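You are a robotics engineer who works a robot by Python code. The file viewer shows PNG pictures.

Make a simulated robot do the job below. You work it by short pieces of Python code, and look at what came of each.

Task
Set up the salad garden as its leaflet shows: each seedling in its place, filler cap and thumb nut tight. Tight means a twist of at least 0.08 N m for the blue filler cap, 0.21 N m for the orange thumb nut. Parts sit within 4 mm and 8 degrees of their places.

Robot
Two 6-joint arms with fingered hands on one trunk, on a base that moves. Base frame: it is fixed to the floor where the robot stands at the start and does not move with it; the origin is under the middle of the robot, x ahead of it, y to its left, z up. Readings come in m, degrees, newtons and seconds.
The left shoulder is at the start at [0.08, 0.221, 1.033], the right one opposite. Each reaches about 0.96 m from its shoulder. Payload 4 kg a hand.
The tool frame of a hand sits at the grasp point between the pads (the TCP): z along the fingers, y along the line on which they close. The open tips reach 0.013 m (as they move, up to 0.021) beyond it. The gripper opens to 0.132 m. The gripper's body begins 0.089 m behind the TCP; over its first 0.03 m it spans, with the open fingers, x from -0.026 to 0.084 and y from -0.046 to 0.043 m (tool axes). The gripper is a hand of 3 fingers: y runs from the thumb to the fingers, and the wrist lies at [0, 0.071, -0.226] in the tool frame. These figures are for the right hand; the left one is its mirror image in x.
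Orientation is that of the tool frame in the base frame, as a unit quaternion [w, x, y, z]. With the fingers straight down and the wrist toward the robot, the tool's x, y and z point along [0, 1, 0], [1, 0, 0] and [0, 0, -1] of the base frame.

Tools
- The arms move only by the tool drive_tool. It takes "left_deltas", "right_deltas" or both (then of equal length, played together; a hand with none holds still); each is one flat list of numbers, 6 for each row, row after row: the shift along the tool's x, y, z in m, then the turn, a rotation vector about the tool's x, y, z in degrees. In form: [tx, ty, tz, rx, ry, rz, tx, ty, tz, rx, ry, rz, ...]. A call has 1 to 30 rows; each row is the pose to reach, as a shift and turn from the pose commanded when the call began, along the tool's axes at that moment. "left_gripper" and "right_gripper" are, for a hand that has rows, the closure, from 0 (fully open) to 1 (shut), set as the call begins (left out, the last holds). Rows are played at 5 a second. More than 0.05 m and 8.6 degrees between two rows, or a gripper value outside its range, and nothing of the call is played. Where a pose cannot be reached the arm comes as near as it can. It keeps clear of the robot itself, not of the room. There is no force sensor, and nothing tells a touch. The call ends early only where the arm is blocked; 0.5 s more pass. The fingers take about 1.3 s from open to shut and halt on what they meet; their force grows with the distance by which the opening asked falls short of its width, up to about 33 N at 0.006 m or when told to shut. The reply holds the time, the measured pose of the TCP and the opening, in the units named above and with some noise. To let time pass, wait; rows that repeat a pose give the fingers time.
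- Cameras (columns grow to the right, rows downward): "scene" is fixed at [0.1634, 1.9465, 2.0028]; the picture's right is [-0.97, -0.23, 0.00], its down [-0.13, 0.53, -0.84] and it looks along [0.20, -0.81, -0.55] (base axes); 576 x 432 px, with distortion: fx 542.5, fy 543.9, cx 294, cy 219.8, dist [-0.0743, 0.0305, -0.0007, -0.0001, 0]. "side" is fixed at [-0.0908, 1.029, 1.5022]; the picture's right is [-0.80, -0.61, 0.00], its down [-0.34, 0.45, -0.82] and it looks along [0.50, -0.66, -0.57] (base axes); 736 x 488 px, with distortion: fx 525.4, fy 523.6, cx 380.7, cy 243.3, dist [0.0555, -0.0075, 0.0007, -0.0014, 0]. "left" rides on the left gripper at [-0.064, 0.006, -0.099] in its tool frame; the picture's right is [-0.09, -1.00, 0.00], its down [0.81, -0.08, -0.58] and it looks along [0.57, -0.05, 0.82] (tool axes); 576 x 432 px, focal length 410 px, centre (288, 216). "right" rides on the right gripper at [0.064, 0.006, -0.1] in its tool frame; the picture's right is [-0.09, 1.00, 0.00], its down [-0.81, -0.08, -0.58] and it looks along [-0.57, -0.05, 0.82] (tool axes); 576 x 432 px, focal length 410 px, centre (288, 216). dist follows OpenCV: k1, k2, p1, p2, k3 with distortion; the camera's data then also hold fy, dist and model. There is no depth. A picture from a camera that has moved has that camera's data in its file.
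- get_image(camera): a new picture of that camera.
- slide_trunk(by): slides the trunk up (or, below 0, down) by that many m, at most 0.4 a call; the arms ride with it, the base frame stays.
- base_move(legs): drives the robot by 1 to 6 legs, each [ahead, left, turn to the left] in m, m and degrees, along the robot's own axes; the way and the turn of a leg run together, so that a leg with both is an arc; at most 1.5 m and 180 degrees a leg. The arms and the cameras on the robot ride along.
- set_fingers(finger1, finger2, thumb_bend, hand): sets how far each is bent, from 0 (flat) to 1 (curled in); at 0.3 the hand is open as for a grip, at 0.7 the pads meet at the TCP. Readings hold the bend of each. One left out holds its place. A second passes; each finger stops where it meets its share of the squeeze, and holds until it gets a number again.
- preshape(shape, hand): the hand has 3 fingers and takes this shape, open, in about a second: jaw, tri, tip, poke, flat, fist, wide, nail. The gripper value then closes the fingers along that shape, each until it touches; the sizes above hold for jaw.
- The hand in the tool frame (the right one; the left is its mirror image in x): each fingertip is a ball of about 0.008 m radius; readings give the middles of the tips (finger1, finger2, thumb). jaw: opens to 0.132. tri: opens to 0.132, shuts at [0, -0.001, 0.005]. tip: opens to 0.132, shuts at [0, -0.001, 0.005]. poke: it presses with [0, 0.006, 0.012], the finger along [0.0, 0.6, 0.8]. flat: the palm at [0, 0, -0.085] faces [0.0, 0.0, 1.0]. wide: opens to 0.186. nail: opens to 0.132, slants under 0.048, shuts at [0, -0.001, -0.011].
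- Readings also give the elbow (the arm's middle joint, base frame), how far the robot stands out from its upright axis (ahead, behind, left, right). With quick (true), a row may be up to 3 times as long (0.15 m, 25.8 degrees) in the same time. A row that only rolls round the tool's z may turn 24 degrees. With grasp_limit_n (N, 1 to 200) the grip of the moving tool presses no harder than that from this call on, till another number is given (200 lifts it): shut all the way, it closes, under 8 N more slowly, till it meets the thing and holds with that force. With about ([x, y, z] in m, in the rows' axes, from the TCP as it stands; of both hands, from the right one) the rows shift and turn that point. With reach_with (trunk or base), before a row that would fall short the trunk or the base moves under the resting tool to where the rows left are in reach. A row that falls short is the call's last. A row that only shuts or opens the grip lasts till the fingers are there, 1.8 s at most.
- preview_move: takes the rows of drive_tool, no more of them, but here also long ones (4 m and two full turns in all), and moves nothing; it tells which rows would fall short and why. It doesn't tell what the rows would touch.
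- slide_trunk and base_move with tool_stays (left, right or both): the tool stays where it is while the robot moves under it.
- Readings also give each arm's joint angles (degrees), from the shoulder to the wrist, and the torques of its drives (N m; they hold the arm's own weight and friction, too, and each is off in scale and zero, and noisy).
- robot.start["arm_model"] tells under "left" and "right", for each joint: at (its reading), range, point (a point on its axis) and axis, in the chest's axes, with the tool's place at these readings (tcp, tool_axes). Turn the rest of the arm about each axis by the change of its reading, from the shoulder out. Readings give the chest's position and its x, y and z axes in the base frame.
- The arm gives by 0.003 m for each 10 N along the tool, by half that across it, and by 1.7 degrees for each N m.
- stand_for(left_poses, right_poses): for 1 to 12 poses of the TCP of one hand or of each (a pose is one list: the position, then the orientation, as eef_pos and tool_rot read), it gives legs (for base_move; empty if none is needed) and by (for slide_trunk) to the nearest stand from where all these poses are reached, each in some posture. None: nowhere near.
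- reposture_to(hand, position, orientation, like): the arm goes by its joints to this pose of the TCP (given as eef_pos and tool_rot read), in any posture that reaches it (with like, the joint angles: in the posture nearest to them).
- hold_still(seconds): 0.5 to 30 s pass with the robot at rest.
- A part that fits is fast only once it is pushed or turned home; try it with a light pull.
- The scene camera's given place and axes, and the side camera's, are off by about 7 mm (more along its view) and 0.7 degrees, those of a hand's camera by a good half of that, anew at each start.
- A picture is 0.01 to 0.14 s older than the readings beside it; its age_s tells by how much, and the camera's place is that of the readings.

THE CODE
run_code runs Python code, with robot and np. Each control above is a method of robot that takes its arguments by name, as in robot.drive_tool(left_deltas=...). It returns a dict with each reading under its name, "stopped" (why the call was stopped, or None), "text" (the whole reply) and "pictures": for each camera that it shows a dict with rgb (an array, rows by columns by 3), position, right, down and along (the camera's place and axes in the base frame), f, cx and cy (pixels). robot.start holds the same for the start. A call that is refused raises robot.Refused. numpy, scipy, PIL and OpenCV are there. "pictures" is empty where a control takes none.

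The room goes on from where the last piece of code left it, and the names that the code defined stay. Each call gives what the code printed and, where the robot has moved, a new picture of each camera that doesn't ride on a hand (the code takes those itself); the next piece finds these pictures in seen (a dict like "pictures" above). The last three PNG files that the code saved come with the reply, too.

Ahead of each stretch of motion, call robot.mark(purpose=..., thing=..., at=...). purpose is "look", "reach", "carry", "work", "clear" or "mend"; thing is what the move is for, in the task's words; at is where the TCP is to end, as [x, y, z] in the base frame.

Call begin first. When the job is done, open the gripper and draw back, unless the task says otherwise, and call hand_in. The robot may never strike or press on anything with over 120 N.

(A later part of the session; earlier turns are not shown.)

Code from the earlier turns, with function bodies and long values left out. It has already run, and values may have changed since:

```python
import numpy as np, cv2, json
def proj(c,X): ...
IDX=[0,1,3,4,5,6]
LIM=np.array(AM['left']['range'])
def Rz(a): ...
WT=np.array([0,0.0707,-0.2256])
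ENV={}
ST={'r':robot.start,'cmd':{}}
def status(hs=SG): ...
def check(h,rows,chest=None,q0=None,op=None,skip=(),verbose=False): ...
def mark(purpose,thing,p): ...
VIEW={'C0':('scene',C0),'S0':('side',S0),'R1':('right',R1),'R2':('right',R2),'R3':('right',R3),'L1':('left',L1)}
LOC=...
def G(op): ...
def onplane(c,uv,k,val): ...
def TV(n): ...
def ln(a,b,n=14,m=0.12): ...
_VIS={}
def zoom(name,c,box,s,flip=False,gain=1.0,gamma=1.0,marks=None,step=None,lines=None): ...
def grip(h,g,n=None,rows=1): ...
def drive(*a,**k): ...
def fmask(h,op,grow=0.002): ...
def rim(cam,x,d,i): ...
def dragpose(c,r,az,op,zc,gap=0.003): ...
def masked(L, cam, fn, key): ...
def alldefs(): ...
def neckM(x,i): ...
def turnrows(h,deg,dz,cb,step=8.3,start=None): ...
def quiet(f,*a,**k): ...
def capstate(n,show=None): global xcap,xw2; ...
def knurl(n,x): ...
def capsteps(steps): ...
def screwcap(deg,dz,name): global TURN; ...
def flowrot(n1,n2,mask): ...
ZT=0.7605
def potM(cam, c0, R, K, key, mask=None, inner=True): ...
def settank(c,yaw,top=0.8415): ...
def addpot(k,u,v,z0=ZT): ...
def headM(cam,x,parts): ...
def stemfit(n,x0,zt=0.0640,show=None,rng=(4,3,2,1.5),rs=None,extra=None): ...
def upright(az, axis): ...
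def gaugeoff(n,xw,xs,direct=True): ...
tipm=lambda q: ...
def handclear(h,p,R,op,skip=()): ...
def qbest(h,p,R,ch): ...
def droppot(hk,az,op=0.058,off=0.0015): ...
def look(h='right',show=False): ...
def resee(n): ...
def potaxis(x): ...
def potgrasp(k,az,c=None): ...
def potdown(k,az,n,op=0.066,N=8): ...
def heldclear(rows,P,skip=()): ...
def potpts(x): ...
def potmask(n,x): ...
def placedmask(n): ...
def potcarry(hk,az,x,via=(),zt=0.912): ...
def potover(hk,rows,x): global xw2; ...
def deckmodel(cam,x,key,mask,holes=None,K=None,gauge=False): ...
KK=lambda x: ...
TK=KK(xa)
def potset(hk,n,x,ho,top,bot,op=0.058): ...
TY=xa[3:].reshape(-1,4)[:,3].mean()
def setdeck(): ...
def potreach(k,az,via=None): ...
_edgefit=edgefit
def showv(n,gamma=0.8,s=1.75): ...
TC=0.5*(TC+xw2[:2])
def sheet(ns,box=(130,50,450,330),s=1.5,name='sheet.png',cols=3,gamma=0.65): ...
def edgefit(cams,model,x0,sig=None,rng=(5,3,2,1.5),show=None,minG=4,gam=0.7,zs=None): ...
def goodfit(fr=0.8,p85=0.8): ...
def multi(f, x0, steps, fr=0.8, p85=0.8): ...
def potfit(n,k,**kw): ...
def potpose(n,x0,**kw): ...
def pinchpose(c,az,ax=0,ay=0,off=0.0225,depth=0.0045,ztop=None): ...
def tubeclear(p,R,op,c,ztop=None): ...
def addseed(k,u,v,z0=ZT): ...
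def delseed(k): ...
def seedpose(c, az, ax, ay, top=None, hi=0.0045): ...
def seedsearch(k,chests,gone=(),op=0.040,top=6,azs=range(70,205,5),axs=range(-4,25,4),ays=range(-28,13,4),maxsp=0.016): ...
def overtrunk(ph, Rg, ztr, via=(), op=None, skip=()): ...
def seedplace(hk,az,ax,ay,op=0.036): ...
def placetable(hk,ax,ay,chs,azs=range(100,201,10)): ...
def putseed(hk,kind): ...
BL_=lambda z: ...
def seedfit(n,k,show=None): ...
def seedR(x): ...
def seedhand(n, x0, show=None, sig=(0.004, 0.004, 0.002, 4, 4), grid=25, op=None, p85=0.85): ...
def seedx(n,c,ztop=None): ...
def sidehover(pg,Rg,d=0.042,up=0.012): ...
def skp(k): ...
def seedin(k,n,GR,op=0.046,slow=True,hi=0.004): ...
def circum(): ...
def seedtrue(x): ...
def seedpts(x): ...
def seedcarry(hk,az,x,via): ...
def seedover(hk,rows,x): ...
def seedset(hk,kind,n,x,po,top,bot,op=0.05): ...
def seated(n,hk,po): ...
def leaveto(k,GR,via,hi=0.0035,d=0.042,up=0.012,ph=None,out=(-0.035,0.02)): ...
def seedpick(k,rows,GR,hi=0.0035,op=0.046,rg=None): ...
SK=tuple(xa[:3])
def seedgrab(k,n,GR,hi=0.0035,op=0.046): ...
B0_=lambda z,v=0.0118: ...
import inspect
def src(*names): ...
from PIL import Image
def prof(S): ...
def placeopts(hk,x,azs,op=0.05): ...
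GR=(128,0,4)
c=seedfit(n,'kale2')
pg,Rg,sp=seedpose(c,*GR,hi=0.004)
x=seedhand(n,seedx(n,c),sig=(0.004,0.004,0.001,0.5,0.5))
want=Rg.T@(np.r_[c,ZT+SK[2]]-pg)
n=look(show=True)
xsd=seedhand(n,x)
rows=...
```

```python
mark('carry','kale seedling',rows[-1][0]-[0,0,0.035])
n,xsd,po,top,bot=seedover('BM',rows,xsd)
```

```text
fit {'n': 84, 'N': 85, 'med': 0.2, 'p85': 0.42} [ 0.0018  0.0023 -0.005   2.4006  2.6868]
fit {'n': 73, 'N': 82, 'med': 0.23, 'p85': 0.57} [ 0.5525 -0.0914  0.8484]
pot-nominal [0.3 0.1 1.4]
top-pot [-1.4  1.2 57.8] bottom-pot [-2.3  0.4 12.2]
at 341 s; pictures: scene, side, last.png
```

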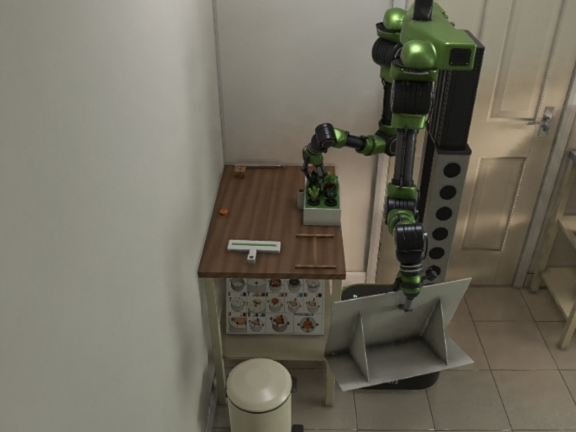

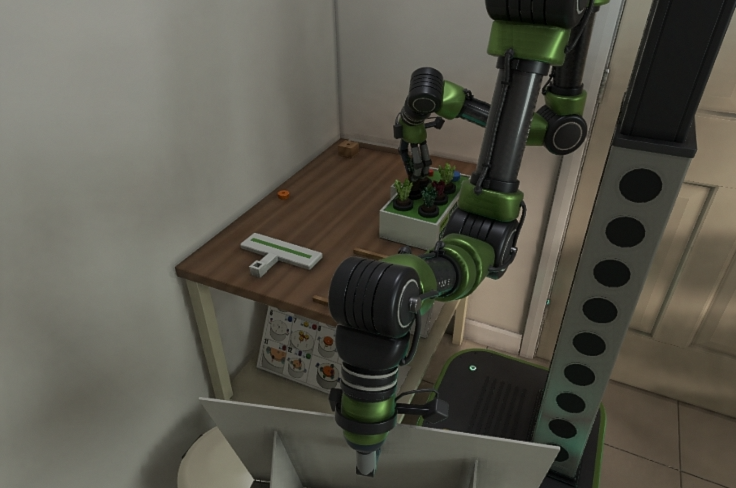

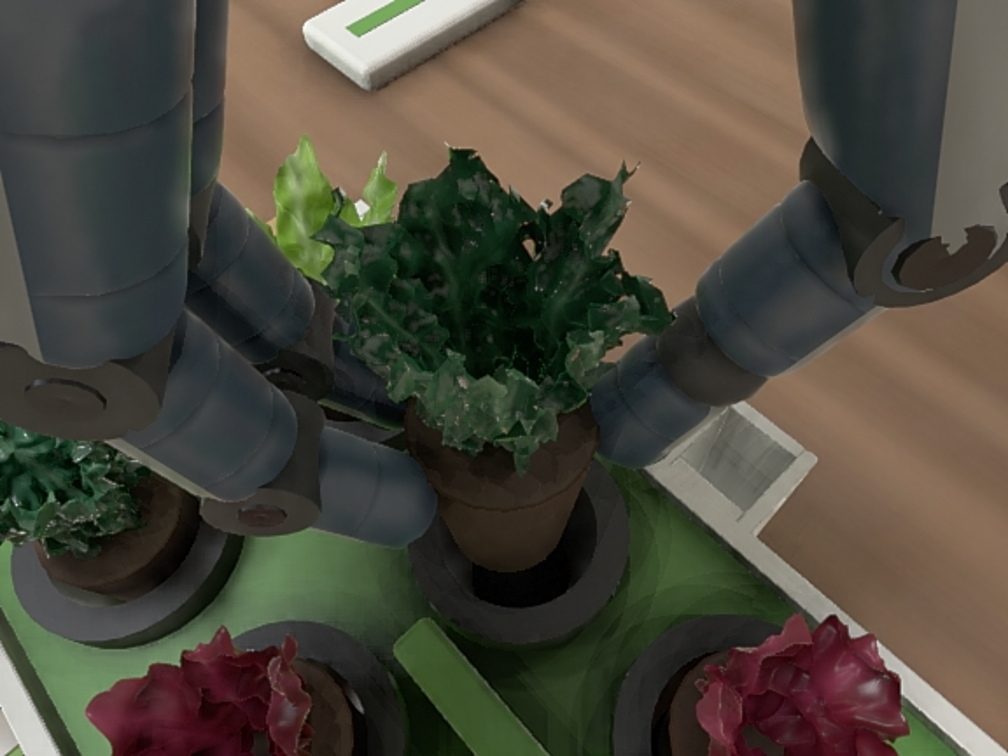

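```python
n=seedset('BM','kale',n,xsd,po,top,bot)
print(ST['cmd']['right'][0]);status(['right'])
```

```text
drop mm 12.0 leaves (0.0052, 'sBL_lv')
right p [ 0.5531 -0.0909  0.8647] err mm [-2.1  0.5  1.9] rot [ 0.1 -0.1 -0. ] open 0.0255 q [-33.4, -11.5, 0.0, 119.2, -36.7, -96.3, -117.4]
t 342.3 stopped None chest [0.1859 0.0117 1.3995]
fit {'n': 70, 'N': 81, 'med': 0.46, 'p85': 0.98} [ 0.0048  0.0024 -0.0128  2.0016  5.6572]
leaves moved px [0.7 0.6]
plug sideways, above the pot rim mm [0.2 9.8] {'n': 79, 'N': 84, 'med': 0.28, 'p85': 0.86}
[ 0.5552 -0.0914  0.8628]
right p [ 0.5524 -0.0906  0.8629] err mm [-2.8  0.8  0.1] rot [ 0.1  0.1 -0. ] open 0.0509 q [-33.4, -11.6, 0.0, 119.1, -36.6, -96.2, -117.3]
t 343.4 stopped None chest [0.1859 0.0116 1.3993]
at 343 s; pictures: scene, side, last.png
```

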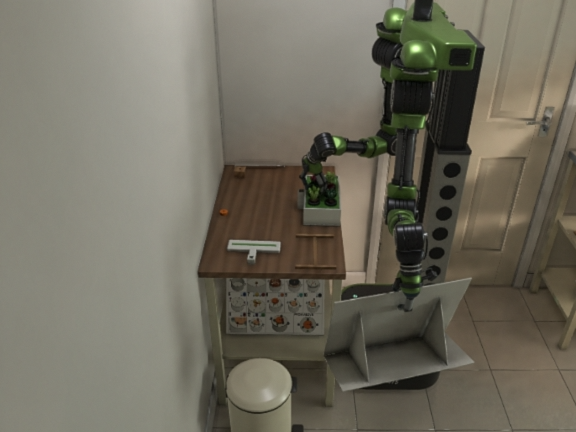

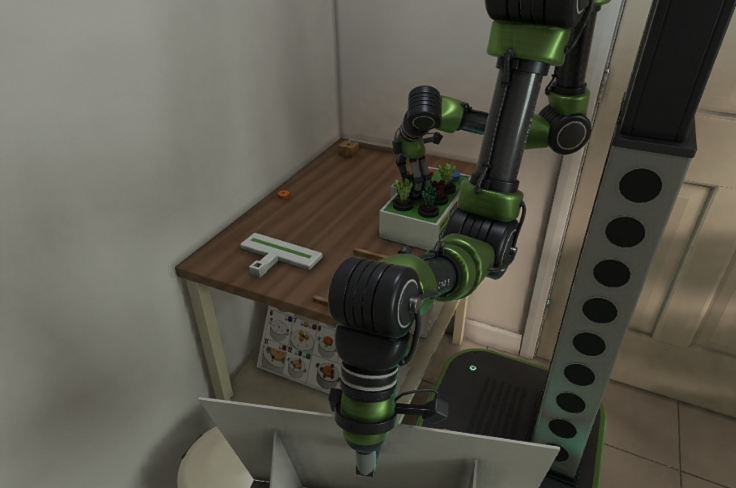

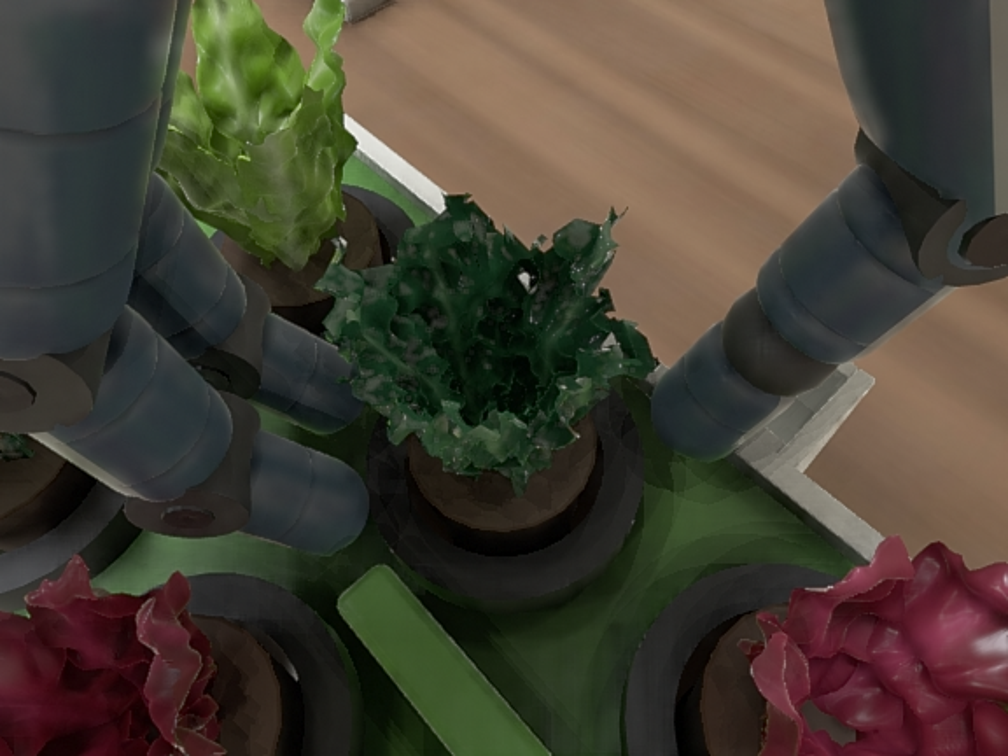

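```python
print(list(VIEW))
import os,glob
print(sorted(glob.glob('*.png'),key=os.path.getmtime))
print(os.getcwd())
print([k for k in alldefs()])
```

```text
['C0', 'S0', 'R1', 'R2', 'R3', 'L1', 'S2', 'C2', 'R4', 'R5', 'S3', 'C3', 'R6', 'R7', 'R8', 'S4', 'R9', 'R10', 'L2', 'S5', 'L3', 'S6', 'L4', 'S7', 'C7', 'L5', 'S8', 'C8', 'L6', 'L0', 'R11', 'R12', 'R13', 'R14', 'R15', 'R16', 'R17', 'R18', 'R19', 'R20', 'R21', 'S9', 'C9', 'R22', 'R23', 'S23', 'R24', 'R25', 'R26', 'R27', 'R28', 'R29', 'R30', 'R31', 'R32', 'R33', 'R34', 'R35', 'R36', 'R37', 'R38', 'R39', 'R40', 'R41', 'R42', 'R43', 'R44', 'R45', 'R46', 'R47', 'R48', 'R49', 'R50', 'R50b', 'R51', 'R52', 'R53', 'R54', 'R55', 'S55', 'R56', 'R57', 'R58', 'R59', 'R60', 'R61', 'R62', 'R63', 'R64', 'R65', 'R66', 'R67', 'R68', 'R69', 'R70', 'R71', 'R72', 'R73', 'R74', 'R75', 'R76', 'R77', 'R78', 'R79', 'R80', 'R81', 'R82', 'R83', 'R84', 'R85', 'R86', 'R87', 'R88', 'R89', 'R90', 'R91', 'R92', 'R93', 'R94', 'R95', 'R96', 'R97', 'R98', 'R99', 'R100', 'R101', 'R102', 'R103', 'R104', 'R105', 'R106', 'R107', 'R108', 'R109', 'R110', 'R111', 'R112', 'R113', 'R114', 'R115', 'R116', 'R117', 'R118', 'R119', 'R120', 'R121', 'R122', 'R123', 'R124', 'R125', 'R126', 'R127', 'R128', 'R129', 'R130', 'R131', 'R132', 'R133', 'R134']
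['scene_z.png', 'side_z.png', 'r0.png', 'l0.png', 'side_leaf.png', 'scene_full.png', 'side_full.png', 'r1.png', 'r2.png', 'r3.png', 'l1.png', 'R4.png', 'R5.png', 'R6.png', 'R7.png', 'R8.png', 'R10.png', 'L2.png', 'L3.png', 'd1.png', 'd2.png', 'S8.png', 'R11.png', 'R13.png', 'R16.png', 'R17.png', 'R19.png', 'R21.png', 'b.png', 'c.png', 'a.png', 'R22.png', 'R23.png', 'S23z.png', 'R24.png', 'R24fit.png', 'R25.png', 'R25fit.png', 'L2c.png', 'R13c.png', 'R3c.png', 'R27.png', 'R27fit.png', 'R28.png', 'R29.png', 'R30.png', 'R31.png', 'f3.png', 'R32.png', 'R33.png', 'R34.png', 'R35.png', 'R36.png', 'R37.png', 'R38.png', 'R39.png', 'R40.png', 'R41.png', 'R43.png', 'R44.png', 'R45.png', 'R46.png', 'R47.png', 'R48.png', 'R50.png', 'f_R48.png', 'f_R49.png', 'f_R50.png', 'R51.png', 'R52.png', 'R3g.png', 'L2g.png', 'R53.png', 'R54.png', 'R55.png', 'R56.png', 'R59.png', 'R60.png', 'R62.png', 'R63.png', 'R65.png', 'R68.png', 'R69.png', 'R71.png', 'f1.png', 'sheet.png', 'f2.png', 'o.png', 'last.png']
/workdir/runs/start0
['save', 'avg', 'camK', 'camR', 'ray', 'proj', 'onz', 'tri', 'fk', 'ik', 'Rx', 'Ry', 'Rz', 'afk', 'aik', 'marg', 'q2R', 'R2q', 'box', 'sdbox', 'seg', 'handsph', 'body', 'clear', 'chestof', 'sols', 'ori', 'mkcam', 'lookpose', 'meas', 'upd', 'rang', 'status', 'path', 'check', 'deltas', 'drive', 'mark', 'dif', 'preview', 'qpose', 'resample', 'jpath', 'prev_all', 'basepose', 'leg_to', 'chest_at', 'showsol', 'zoom', 'zc', 'cc', 'V', 'BA', 'at', 'pr', 'triv', 'circ', 'plug', 'setleaf', 'settank', 'cyl', 'addpot', 'addseed', 'spherelines', 'part', 'clears', 'gori', 'search', 'rrect', 'snap', 'ob', 'raw', 'campose', 'now', 'logerr', 'G', 'toolcam', 'onplane', 'ballline', 'TV', 'edgefit', 'ln', 'boxsil', 'sync', 'rep', 'grip', 'toolview', 'Rv', 'cradle', 'masked', 'inpoly', 'tankm',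 'tank1', 'silfit', 'leafpts', 'leafclear', 'feas', 'tcp', 'ride', 'resync', 'base_to', 'trunk_to', 'frus', 'pumpfit', 'shift', 'm', 'fmask', 'arc', 'holearcs', 'deckm', 'chroma', 'holes_top', 'deckL', 'deckfit', 'rim', 'crop', 'deckpt', 'setdeck', 'dragpose', 'deckmodel', 'deckworld', 'capfit', 'alldefs', 'neckM', 'capstate', 'turnrows', 'screwcap', 'quiet', 'knurl', 'capsteps', 'showv', 'flowrot', 'potM', 'potfit', 'headM', 'stemfit', 'upright', 'gaugeoff', 'handclear', 'qbest', 'droppot', 'look', 'resee', 'potpose', 'potaxis', 'potgrasp', 'potdown', 'heldclear', 'potpts', 'potmask', 'placedmask', 'potcarry', 'potover', 'potset', 'potreach', 'sheet', 'goodfit', 'multi', 'pinchpose', 'tubeclear', 'delseed', 'seedpose', 'seedsearch', 'overtrunk', 'seedplace', 'placetable', 'putseed', 'seedfit', 'seedR', 'seedhand', 'seedx', 'sidehover', 'skp', 'seedin', 'circum', 'seedtrue', 'seedpts', 'seedcarry', 'seedover', 'seedset', 'seated', 'leaveto', 'seedpick', 'seedgrab', 'src', 'prof', 'placeopts']
at 343 s; pictures: none, as the robot has not moved
```

```python
src('sheet','showv','TV','handsph','body','clear','chest_at','qbest','aik','marg','boxsil','ln','edgefit','dragpose','zoom')
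```

```text
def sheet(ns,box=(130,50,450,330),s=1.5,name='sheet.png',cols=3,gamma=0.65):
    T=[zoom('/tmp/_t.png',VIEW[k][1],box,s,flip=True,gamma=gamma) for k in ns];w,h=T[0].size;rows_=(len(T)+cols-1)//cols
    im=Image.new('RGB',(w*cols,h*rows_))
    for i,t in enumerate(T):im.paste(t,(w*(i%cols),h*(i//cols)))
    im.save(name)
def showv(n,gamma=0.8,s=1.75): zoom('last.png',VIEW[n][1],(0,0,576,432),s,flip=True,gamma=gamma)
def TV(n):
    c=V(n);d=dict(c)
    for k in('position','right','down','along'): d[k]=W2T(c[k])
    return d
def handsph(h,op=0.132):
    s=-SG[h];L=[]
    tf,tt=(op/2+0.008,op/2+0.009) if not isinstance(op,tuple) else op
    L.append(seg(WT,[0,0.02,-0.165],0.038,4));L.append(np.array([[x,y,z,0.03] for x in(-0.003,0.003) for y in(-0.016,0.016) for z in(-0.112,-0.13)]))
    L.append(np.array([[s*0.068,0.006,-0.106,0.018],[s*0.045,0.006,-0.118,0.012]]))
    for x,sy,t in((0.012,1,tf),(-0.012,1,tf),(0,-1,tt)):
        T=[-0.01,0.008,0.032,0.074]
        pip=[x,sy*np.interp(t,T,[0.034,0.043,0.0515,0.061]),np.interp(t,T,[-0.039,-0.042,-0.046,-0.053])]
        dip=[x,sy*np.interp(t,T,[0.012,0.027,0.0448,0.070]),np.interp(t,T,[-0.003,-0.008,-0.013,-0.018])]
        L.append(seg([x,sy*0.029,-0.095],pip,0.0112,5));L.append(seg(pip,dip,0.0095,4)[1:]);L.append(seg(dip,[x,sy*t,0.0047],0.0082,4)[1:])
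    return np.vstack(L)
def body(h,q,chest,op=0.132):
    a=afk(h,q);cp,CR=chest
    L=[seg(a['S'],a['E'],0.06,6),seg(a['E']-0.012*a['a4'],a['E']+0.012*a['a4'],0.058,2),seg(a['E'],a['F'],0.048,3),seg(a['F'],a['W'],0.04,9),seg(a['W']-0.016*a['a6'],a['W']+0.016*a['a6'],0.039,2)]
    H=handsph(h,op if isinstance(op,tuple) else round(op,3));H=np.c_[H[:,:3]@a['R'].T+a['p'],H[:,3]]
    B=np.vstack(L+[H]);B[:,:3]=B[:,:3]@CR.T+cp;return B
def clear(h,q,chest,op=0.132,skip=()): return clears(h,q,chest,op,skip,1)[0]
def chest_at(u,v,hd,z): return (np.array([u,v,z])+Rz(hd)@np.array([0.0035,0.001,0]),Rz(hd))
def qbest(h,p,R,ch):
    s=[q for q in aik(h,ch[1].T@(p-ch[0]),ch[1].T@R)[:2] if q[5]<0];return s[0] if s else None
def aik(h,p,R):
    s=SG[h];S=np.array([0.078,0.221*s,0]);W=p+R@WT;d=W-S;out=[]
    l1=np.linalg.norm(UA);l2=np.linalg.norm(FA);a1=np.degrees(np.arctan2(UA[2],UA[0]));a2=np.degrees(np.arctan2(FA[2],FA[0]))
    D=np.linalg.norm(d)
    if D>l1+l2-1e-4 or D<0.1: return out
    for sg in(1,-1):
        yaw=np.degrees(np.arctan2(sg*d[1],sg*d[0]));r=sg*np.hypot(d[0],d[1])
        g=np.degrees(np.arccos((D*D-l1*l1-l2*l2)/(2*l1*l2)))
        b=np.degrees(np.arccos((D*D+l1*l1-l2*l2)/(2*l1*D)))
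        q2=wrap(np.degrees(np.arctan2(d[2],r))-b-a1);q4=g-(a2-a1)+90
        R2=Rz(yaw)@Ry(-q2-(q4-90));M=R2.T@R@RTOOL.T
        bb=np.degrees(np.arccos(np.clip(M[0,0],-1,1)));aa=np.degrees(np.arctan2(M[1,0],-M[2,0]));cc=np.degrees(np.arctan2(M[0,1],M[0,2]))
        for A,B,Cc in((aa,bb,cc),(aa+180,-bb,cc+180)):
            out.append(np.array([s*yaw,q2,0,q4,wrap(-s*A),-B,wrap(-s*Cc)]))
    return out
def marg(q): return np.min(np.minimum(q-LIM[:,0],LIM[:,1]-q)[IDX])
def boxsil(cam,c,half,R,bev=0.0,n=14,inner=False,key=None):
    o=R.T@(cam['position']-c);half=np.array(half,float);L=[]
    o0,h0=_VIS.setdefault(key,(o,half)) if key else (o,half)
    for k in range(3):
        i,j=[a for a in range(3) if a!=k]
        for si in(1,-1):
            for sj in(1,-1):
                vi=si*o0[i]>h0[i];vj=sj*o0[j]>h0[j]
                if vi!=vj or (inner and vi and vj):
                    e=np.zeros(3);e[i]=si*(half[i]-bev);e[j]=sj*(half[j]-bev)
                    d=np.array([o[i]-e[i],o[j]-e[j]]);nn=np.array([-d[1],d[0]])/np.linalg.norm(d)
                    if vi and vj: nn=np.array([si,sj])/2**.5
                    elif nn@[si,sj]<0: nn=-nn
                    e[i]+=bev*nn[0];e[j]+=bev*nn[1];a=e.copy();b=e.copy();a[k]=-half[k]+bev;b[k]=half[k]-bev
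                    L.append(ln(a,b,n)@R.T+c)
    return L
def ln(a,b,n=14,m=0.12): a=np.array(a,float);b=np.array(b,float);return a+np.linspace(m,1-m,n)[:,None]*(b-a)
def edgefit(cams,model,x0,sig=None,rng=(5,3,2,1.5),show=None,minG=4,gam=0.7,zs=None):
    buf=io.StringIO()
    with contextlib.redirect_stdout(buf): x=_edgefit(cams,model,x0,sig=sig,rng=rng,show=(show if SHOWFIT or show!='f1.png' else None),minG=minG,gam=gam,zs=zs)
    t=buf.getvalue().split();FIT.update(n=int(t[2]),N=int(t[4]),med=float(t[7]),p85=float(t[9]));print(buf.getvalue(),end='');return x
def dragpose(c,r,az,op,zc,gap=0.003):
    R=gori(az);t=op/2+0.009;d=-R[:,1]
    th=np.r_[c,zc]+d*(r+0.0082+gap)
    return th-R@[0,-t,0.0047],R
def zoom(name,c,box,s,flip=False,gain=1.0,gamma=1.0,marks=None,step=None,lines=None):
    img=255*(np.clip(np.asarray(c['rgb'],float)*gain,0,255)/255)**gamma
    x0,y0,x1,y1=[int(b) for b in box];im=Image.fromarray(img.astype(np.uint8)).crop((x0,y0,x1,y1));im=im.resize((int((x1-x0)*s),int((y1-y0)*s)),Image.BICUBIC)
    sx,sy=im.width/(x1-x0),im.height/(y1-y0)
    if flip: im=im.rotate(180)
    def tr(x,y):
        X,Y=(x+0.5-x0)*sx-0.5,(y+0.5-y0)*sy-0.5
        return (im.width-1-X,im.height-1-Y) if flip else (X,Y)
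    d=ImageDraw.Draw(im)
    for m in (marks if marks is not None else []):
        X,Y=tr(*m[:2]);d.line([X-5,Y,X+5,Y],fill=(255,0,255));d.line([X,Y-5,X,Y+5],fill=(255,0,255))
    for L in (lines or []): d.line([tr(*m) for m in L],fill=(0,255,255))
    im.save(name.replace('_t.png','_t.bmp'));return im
at 343 s; pictures: none, as the robot has not moved
```

View /workdir/runs/start0/r2.png

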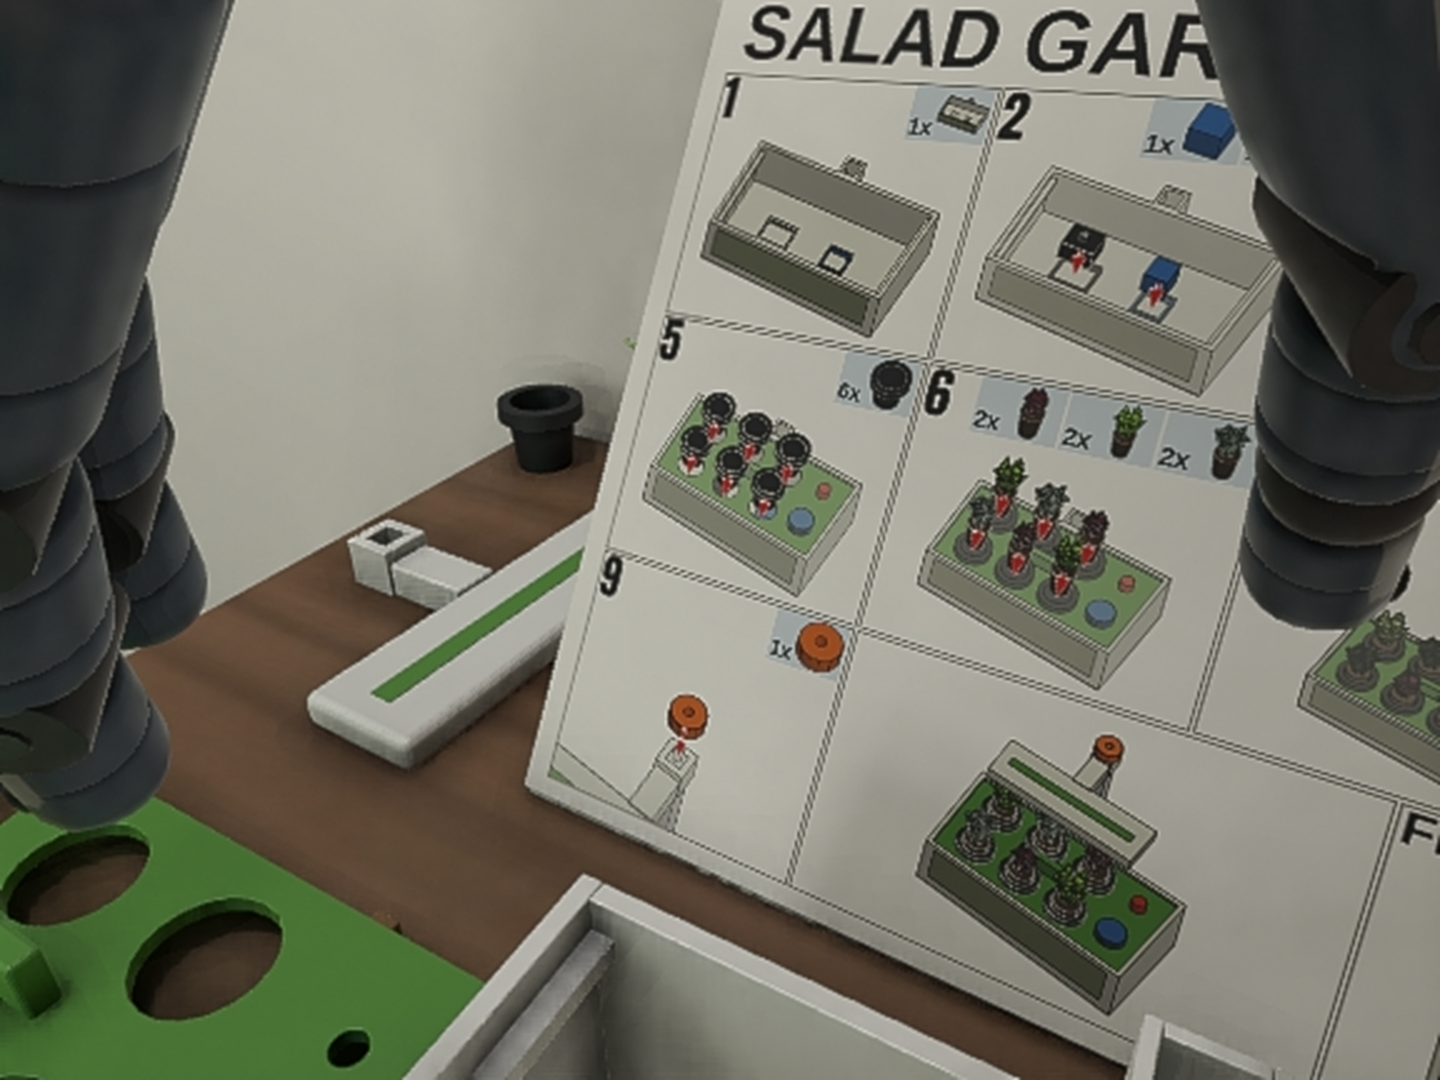

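View /workdir/runs/start0/r3.png

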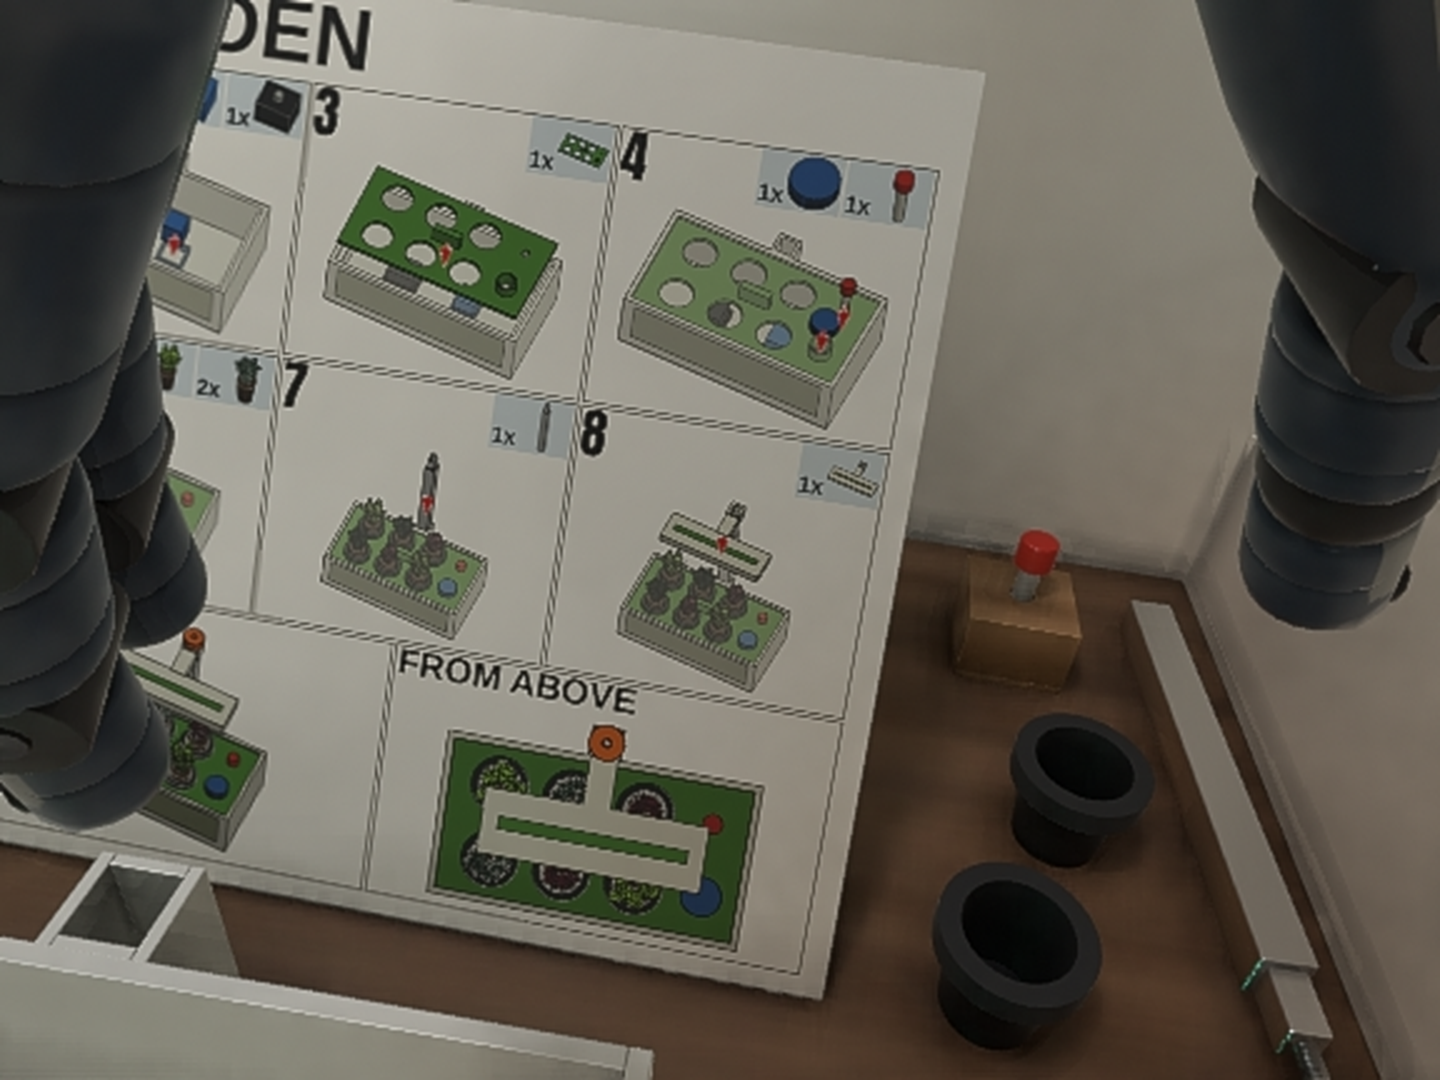

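```python
def seers(P,maxd=0.6):
    out=[]
    for k in VIEW:
        try: tv=TV(k)
        except Exception as e: continue
        d=np.array(P)-tv['position'];D=np.linalg.norm(d)
        if d@tv['along']<0.02 or D>maxd: continue
        u,v=np.ravel(proj(tv,np.array(P,float)))[:2]
        if 5<u<571 and 5<v<427: out.append((round(D,3),k,int(u),int(v),(d/D).round(2).tolist()))
    return sorted(out)
for P in ([0.70,-0.455,0.77],[0.82,-0.455,0.77],[0.93,-0.455,0.77]):
    print(P);[print('  ',o) for o in seers(P)[:14]]
print('socket');[print('  ',o) for o in seers([0.605,-0.115,0.84]) if o[4][0]<0.25 or o[4][2]<-0.85];
```

```text
[0.7, -0.455, 0.77]
   (np.float64(0.187), 'R85', 183, 256, [0.7, 0.01, -0.72])
   (np.float64(0.187), 'R86', 183, 256, [0.7, 0.01, -0.72])
   (np.float64(0.227), 'R84', 191, 195, [0.58, -0.03, -0.81])
   (np.float64(0.244), 'R130', 95, 353, [0.81, 0.03, -0.59])
   (np.float64(0.244), 'R131', 96, 353, [0.81, 0.03, -0.59])
   (np.float64(0.295), 'R129', 130, 278, [0.7, 0.02, -0.71])
   (np.float64(0.328), 'R78', 171, 371, [0.78, -0.3, -0.55])
   (np.float64(0.416), 'R3', 66, 8, [0.49, -0.44, -0.75])
   (np.float64(0.421), 'R34', 146, 423, [0.64, -0.62, -0.46])
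   (np.float64(0.421), 'R47', 523, 399, [0.53, -0.72, -0.45])
   (np.float64(0.424), 'R45', 80, 414, [0.66, -0.61, -0.45])
   (np.float64(0.527), 'L3', 261, 347, [-0.29, -0.8, -0.53])
   (np.float64(0.529), 'L4', 267, 345, [-0.28, -0.79, -0.54])
   (np.float64(0.573), 'L5', 331, 321, [-0.17, -0.74, -0.65])
[0.82, -0.455, 0.77]
   (np.float64(0.172), 'R73', 85, 162, [0.57, -0.2, -0.8])
   (np.float64(0.172), 'R74', 81, 164, [0.57, -0.21, -0.79])
   (np.float64(0.207), 'R72', 122, 113, [0.46, -0.17, -0.87])
   (np.float64(0.252), 'R66', 19, 187, [0.66, -0.21, -0.72])
   (np.float64(0.284), 'R85', 128, 392, [0.88, 0.01, -0.47])
   (np.float64(0.284), 'R86', 128, 392, [0.88, 0.01, -0.47])
   (np.float64(0.313), 'R84', 142, 326, [0.81, -0.02, -0.59])
   (np.float64(0.389), 'R129', 74, 376, [0.84, 0.01, -0.54])
   (np.float64(0.486), 'R3', 99, 119, [0.66, -0.38, -0.64])
   (np.float64(0.506), 'L3', 352, 397, [-0.06, -0.83, -0.55])
   (np.float64(0.509), 'L4', 358, 394, [-0.05, -0.82, -0.56])
   (np.float64(0.555), 'L2', 307, 317, [-0.09, -0.75, -0.66])
   (np.float64(0.565), 'L5', 419, 364, [0.04, -0.75, -0.66])
[0.93, -0.455, 0.77]
   (np.float64(0.179), 'R53', 86, 56, [0.44, -0.14, -0.88])
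   (np.float64(0.179), 'R54', 87, 57, [0.45, -0.14, -0.88])
   (np.float64(0.224), 'R55', 126, 32, [0.36, -0.11, -0.92])
   (np.float64(0.232), 'R52', 127, 45, [0.38, -0.1, -0.92])
   (np.float64(0.251), 'R73', 44, 335, [0.83, -0.14, -0.55])
   (np.float64(0.252), 'R74', 41, 336, [0.83, -0.14, -0.54])
   (np.float64(0.275), 'R72', 78, 273, [0.75, -0.13, -0.65])
   (np.float64(0.407), 'R84', 114, 402, [0.89, -0.01, -0.45])
   (np.float64(0.557), 'L2', 391, 343, [0.11, -0.74, -0.66])
   (np.float64(0.565), 'R3', 119, 184, [0.77, -0.33, -0.55])
   (np.float64(0.58), 'L5', 513, 410, [0.23, -0.73, -0.64])
socket
   (np.float64(0.192), 'R132', 157, 168, [0.46, 0.1, -0.88])
   (np.float64(0.333), 'L3', 121, 48, [-0.74, -0.24, -0.63])
   (np.float64(0.334), 'L4', 132, 49, [-0.72, -0.24, -0.65])
   (np.float64(0.367), 'L5', 255, 52, [-0.52, -0.24, -0.82])
   (np.float64(0.404), 'L2', 80, 16, [-0.65, -0.18, -0.73])
at 343 s; pictures: none, as the robot has not moved
```

```python
def crops(items,name='sheet.png',cols=3,sz=460,gamma=0.7):
    T=[]
    for k,P,w in items:
        u,v=np.ravel(proj(TV(k),np.array(P,float)))[:2]
        T.append(zoom('/tmp/_t.png',VIEW[k][1],(u-w,v-w,u+w,v+w),sz/(2*w),flip=k[0] in'RL',gamma=gamma).resize((sz,sz)))
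    im=Image.new('RGB',(sz*cols,sz*((len(T)+cols-1)//cols)))
    for i,t in enumerate(T):im.paste(t,(sz*(i%cols),sz*(i//cols)))
    im.save(name)
crops([('R85',[0.72,-0.455,0.77],90),('R84',[0.74,-0.455,0.77],110),('R73',[0.85,-0.455,0.77],150),('R53',[0.91,-0.455,0.77],90),('R55',[0.91,-0.455,0.77],90),('L3',[0.72,-0.455,0.77],70)],'a.png')
crops([('R132',[0.605,-0.115,0.835],50),('L3',[0.605,-0.115,0.81],60),('L5',[0.605,-0.115,0.82],50),('L2',[0.605,-0.115,0.81],50),('R121',[0.605,-0.115,0.835],50),('R3',[0.63,-0.115,0.83],70)],'b.png')
```

```text
at 343 s; pictures: a.png, b.png
```

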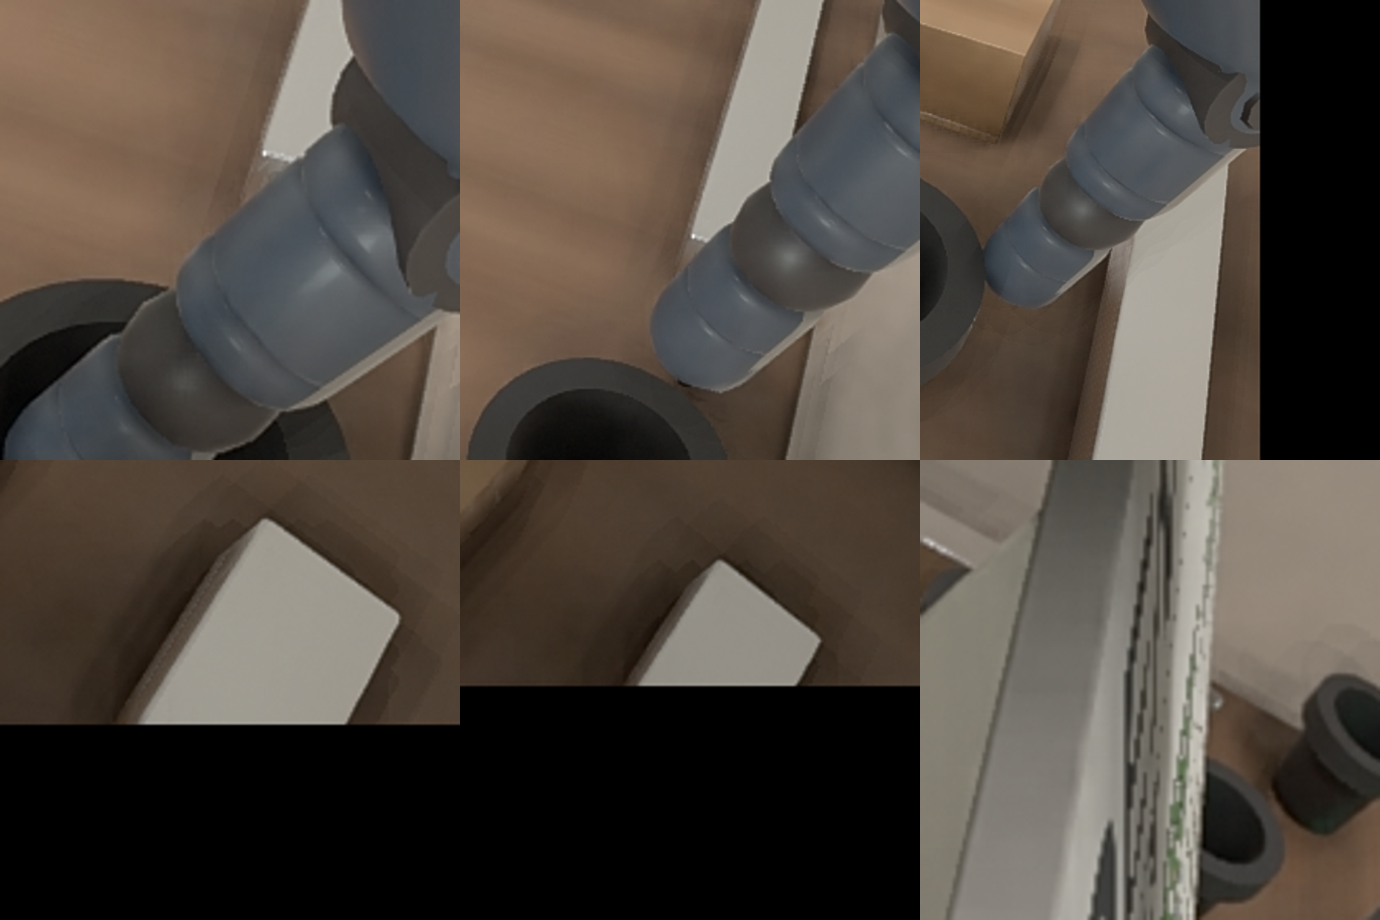

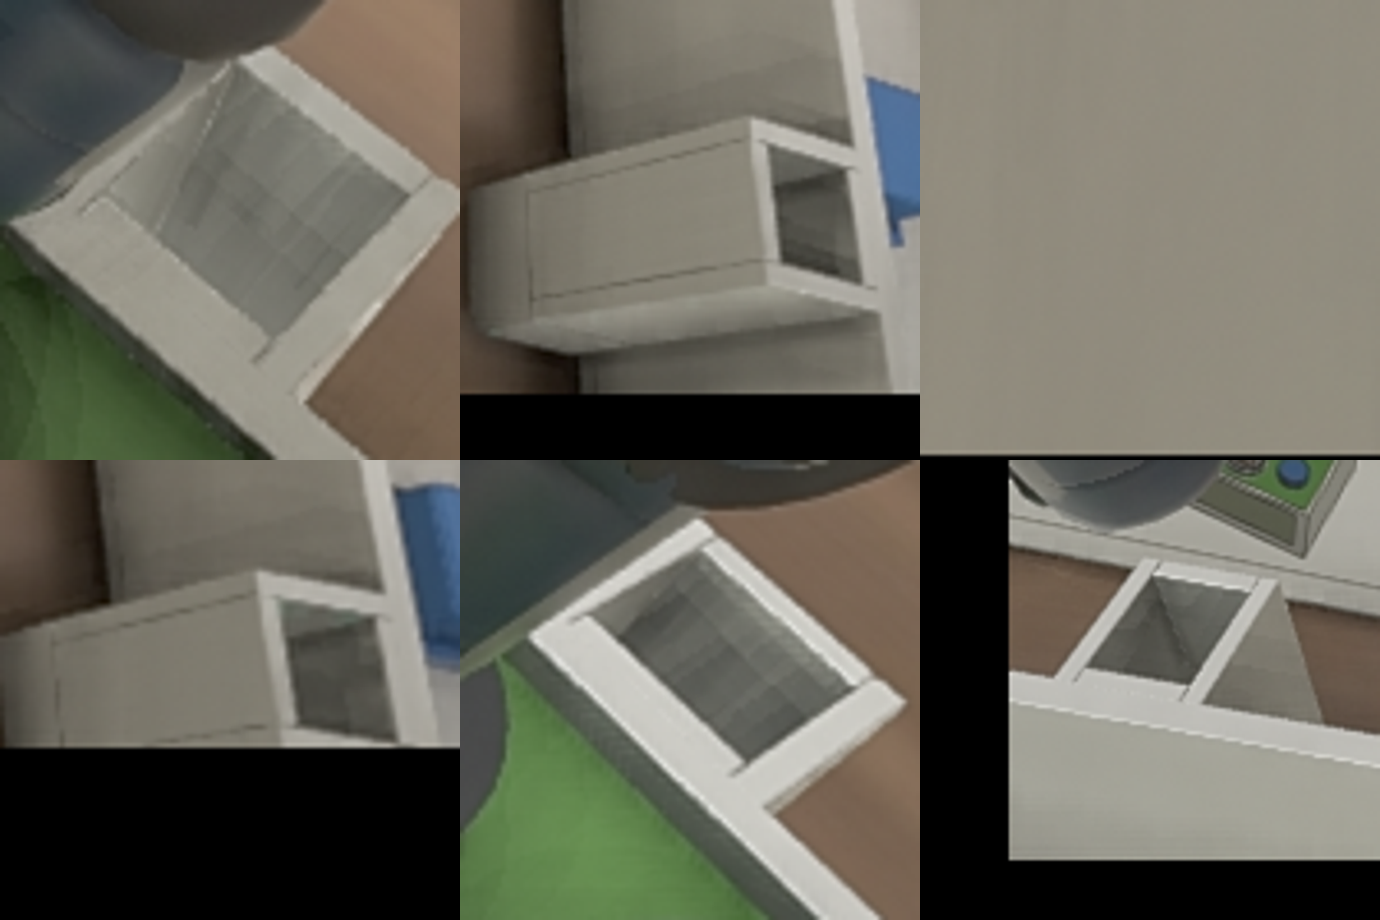

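```python
src('onplane','at','ray','proj','masked','fmask','toolview','toolcam','campose','deckpt','frus','arc')
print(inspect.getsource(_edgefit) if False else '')
print(TK,TC,TY)
for k in('sock','mast','holder','lamp','lamphub','nut','rwall','door'):print(k,ENV[k][:2])
print(LIM, WT, IDX)
```

```text
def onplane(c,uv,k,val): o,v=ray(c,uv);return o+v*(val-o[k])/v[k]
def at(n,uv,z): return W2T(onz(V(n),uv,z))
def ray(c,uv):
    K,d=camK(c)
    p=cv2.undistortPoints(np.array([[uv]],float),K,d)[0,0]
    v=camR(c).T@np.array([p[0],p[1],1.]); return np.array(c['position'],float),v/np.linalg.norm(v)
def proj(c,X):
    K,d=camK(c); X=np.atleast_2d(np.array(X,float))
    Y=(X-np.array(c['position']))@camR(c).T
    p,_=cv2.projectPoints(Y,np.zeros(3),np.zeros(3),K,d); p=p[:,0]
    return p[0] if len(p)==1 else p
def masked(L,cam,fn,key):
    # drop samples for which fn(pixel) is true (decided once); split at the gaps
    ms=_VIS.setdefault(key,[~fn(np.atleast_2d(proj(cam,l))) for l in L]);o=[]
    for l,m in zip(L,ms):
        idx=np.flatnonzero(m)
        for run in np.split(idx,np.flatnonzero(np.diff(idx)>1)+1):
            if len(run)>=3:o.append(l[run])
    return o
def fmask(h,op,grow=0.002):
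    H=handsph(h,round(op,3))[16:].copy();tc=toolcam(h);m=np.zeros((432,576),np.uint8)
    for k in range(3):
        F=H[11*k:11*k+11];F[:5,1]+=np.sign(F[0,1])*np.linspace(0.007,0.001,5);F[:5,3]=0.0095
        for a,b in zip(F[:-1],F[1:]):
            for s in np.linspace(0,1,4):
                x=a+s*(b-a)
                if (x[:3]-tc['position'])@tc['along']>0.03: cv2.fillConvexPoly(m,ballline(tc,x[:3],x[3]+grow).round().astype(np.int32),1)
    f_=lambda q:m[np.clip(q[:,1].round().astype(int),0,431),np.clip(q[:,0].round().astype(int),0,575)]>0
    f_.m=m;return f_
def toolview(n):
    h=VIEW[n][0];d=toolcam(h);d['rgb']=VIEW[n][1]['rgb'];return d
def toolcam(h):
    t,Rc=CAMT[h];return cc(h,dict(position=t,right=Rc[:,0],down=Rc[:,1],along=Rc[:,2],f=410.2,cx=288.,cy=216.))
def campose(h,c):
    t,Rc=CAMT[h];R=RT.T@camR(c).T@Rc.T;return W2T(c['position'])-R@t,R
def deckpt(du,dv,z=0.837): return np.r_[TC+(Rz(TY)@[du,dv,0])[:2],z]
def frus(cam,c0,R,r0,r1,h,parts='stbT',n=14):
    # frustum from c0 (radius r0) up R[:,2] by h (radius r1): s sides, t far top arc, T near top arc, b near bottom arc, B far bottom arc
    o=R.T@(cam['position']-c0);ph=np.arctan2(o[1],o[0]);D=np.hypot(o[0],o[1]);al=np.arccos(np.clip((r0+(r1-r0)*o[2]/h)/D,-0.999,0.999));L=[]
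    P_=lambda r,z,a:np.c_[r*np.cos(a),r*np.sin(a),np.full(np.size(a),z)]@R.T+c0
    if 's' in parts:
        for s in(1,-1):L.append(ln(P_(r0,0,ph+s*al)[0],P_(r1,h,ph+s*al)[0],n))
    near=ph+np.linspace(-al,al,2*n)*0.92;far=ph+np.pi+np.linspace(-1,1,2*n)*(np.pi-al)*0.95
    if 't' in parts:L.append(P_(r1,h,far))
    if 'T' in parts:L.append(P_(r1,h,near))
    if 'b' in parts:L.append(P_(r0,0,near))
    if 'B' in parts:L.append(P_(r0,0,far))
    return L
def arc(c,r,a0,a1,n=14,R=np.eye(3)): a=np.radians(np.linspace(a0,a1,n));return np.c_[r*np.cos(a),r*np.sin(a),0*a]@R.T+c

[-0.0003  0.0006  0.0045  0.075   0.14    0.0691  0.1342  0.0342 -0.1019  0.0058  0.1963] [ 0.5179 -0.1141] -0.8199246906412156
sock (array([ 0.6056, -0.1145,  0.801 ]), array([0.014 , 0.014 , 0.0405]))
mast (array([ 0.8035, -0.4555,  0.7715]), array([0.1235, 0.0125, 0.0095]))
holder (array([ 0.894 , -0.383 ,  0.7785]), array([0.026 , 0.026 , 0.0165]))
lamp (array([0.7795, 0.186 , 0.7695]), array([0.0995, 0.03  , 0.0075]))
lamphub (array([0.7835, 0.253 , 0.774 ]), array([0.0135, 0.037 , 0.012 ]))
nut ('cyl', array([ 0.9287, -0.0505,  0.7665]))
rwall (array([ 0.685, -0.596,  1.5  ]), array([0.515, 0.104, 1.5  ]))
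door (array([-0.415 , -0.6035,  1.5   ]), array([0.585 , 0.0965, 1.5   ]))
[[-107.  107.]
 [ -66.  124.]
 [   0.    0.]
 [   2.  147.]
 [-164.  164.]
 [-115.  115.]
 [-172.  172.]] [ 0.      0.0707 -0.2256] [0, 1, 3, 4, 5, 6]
at 343 s; pictures: none, as the robot has not moved
```

```python
def unflip(k,P,w,sz,X,Y):
    u,v=np.ravel(proj(TV(k),np.array(P,float)))[:2];x0,y0,x1,y1=[int(b) for b in(u-w,v-w,u+w,v+w)]
    return (x1-0.5-(X+0.5)*(x1-x0)/sz, y1-0.5-(Y+0.5)*(y1-y0)/sz)
# seam of the socket floor in L3
k='L3';P=[0.605,-0.115,0.81]
c1=onplane(TV(k),unflip(k,P,60,460,750-460,118),2,0.8415);c2=onplane(TV(k),unflip(k,P,60,460,768-460,285),2,0.8415);print('back top corners',c1,c2)
for X,Y in((529,192),(533,301),(478,333),(470,190)):
    print(onplane(TV(k),unflip(k,P,60,460,X-460,Y),0,0.5*(c1[0]+c2[0])))
# socket top
def sockM(x,z=0.8415,n=12):
    R=Rz(x[2]);c=np.r_[x[:2],z];a,b=x[3],x[4]
    Q=lambda p,q:ln(c+R@np.r_[p,0],c+R@np.r_[q,0],n)
    return [Q((-a,-a),(-a,a)),Q((a,-a),(a,a)),Q((-a,-a),(a,-a)),Q((-a,a),(a,a)),Q((b,-b),(b,b)),Q((-a+0.002,-b),(b,-b)),Q((-a+0.002,b),(b,b))]
for k in('R132','R121','R120','R125','R126','R127','R128'):
    tv=TV(k);fm=fmask('right',VIEW[k][2] if len(VIEW[k])>2 and isinstance(VIEW[k][2],float) else 0.027,0.002);_VIS.clear()
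    try:
        x=edgefit([tv],lambda x,i:masked(sockM(x),tv,fm,'s'),[0.6056,-0.115,-0.8,0.0103,0.0143],rng=(5,3,2,1.5),minG=1.5,show='f_%s.png'%k if k=='R132' else None);print(k,x)
    except Exception as e:print(k,e)
# mast
def mastTop(x,part='end'):
    R=Rz(x[2]);w=x[3]/2;c=np.r_[x[:2],ZT+x[3]];Q=lambda p,q,n=14:ln(c+R@np.r_[p,0],c+R@np.r_[q,0],n)
    return [Q((0,-w),(0,w)),Q((0,-w),(-0.025,-w)),Q((0,w),(-0.025,w))]
for k in('R52','R53','R54','R55'):
    tv=TV(k);x=edgefit([tv],lambda x,i:mastTop(x),[0.93,-0.4555,0,0.019],rng=(9,5,3,2,1.5),minG=3);print(k,x)
```

```text
back top corners [ 0.6182 -0.127   0.8415] [ 0.6185 -0.0986  0.8415]
[ 0.6184 -0.1237  0.7799]
[ 0.6184 -0.1026  0.7799]
[ 0.6184 -0.0982  0.7621]
[ 0.6184 -0.1272  0.7603]
fit n 39 / 46 med px 0.24 p85 0.48 x [ 0.6074 -0.1145 -0.3917  0.0115  0.0161]
R132 [ 0.6074 -0.1145 -0.3917  0.0115  0.0161]
fit n 54 / 54 med px 0.1 p85 0.44 x [ 0.6047 -0.1152 -0.7797  0.0102  0.0144]
R121 [ 0.6047 -0.1152 -0.7797  0.0102  0.0144]
fit n 60 / 60 med px 0.11 p85 0.2 x [ 0.6055 -0.1156 -0.5495  0.0103  0.0145]
R120 [ 0.6055 -0.1156 -0.5495  0.0103  0.0145]
R125 need at least one array to concatenate
fit n 43 / 52 med px 0.54 p85 1.09 x [ 0.6046 -0.1153 -4.7634  0.0107  0.0151]
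R126 [ 0.6046 -0.1153 -4.7634  0.0107  0.0151]
fit n 63 / 84 med px 0.56 p85 1.11 x [ 0.6062 -0.1152  2.8493  0.0108  0.0131]
R127 [ 0.6062 -0.1152  2.8493  0.0108  0.0131]
fit n 74 / 84 med px 0.15 p85 0.32 x [ 0.6048 -0.1148 -0.5702  0.0103  0.0142]
R128 [ 0.6048 -0.1148 -0.5702  0.0103  0.0142]
fit n 38 / 42 med px 0.11 p85 0.19 x [ 0.9295 -0.4554  2.6663  0.0198]
R52 [ 0.9295 -0.4554  2.6663  0.0198]
fit n 37 / 42 med px 0.09 p85 0.14 x [ 0.9295 -0.4555  2.4553  0.0197]
R53 [ 0.9295 -0.4555  2.4553  0.0197]
fit n 38 / 42 med px 0.09 p85 0.17 x [ 0.9295 -0.4556  2.2558  0.0197]
R54 [ 0.9295 -0.4556  2.2558  0.0197]
fit n 32 / 42 med px 0.1 p85 0.19 x [ 0.9291 -0.4563  2.5165  0.0198]
R55 [ 0.9291 -0.4563  2.5165  0.0198]
at 343 s; pictures: f_R132.png
```

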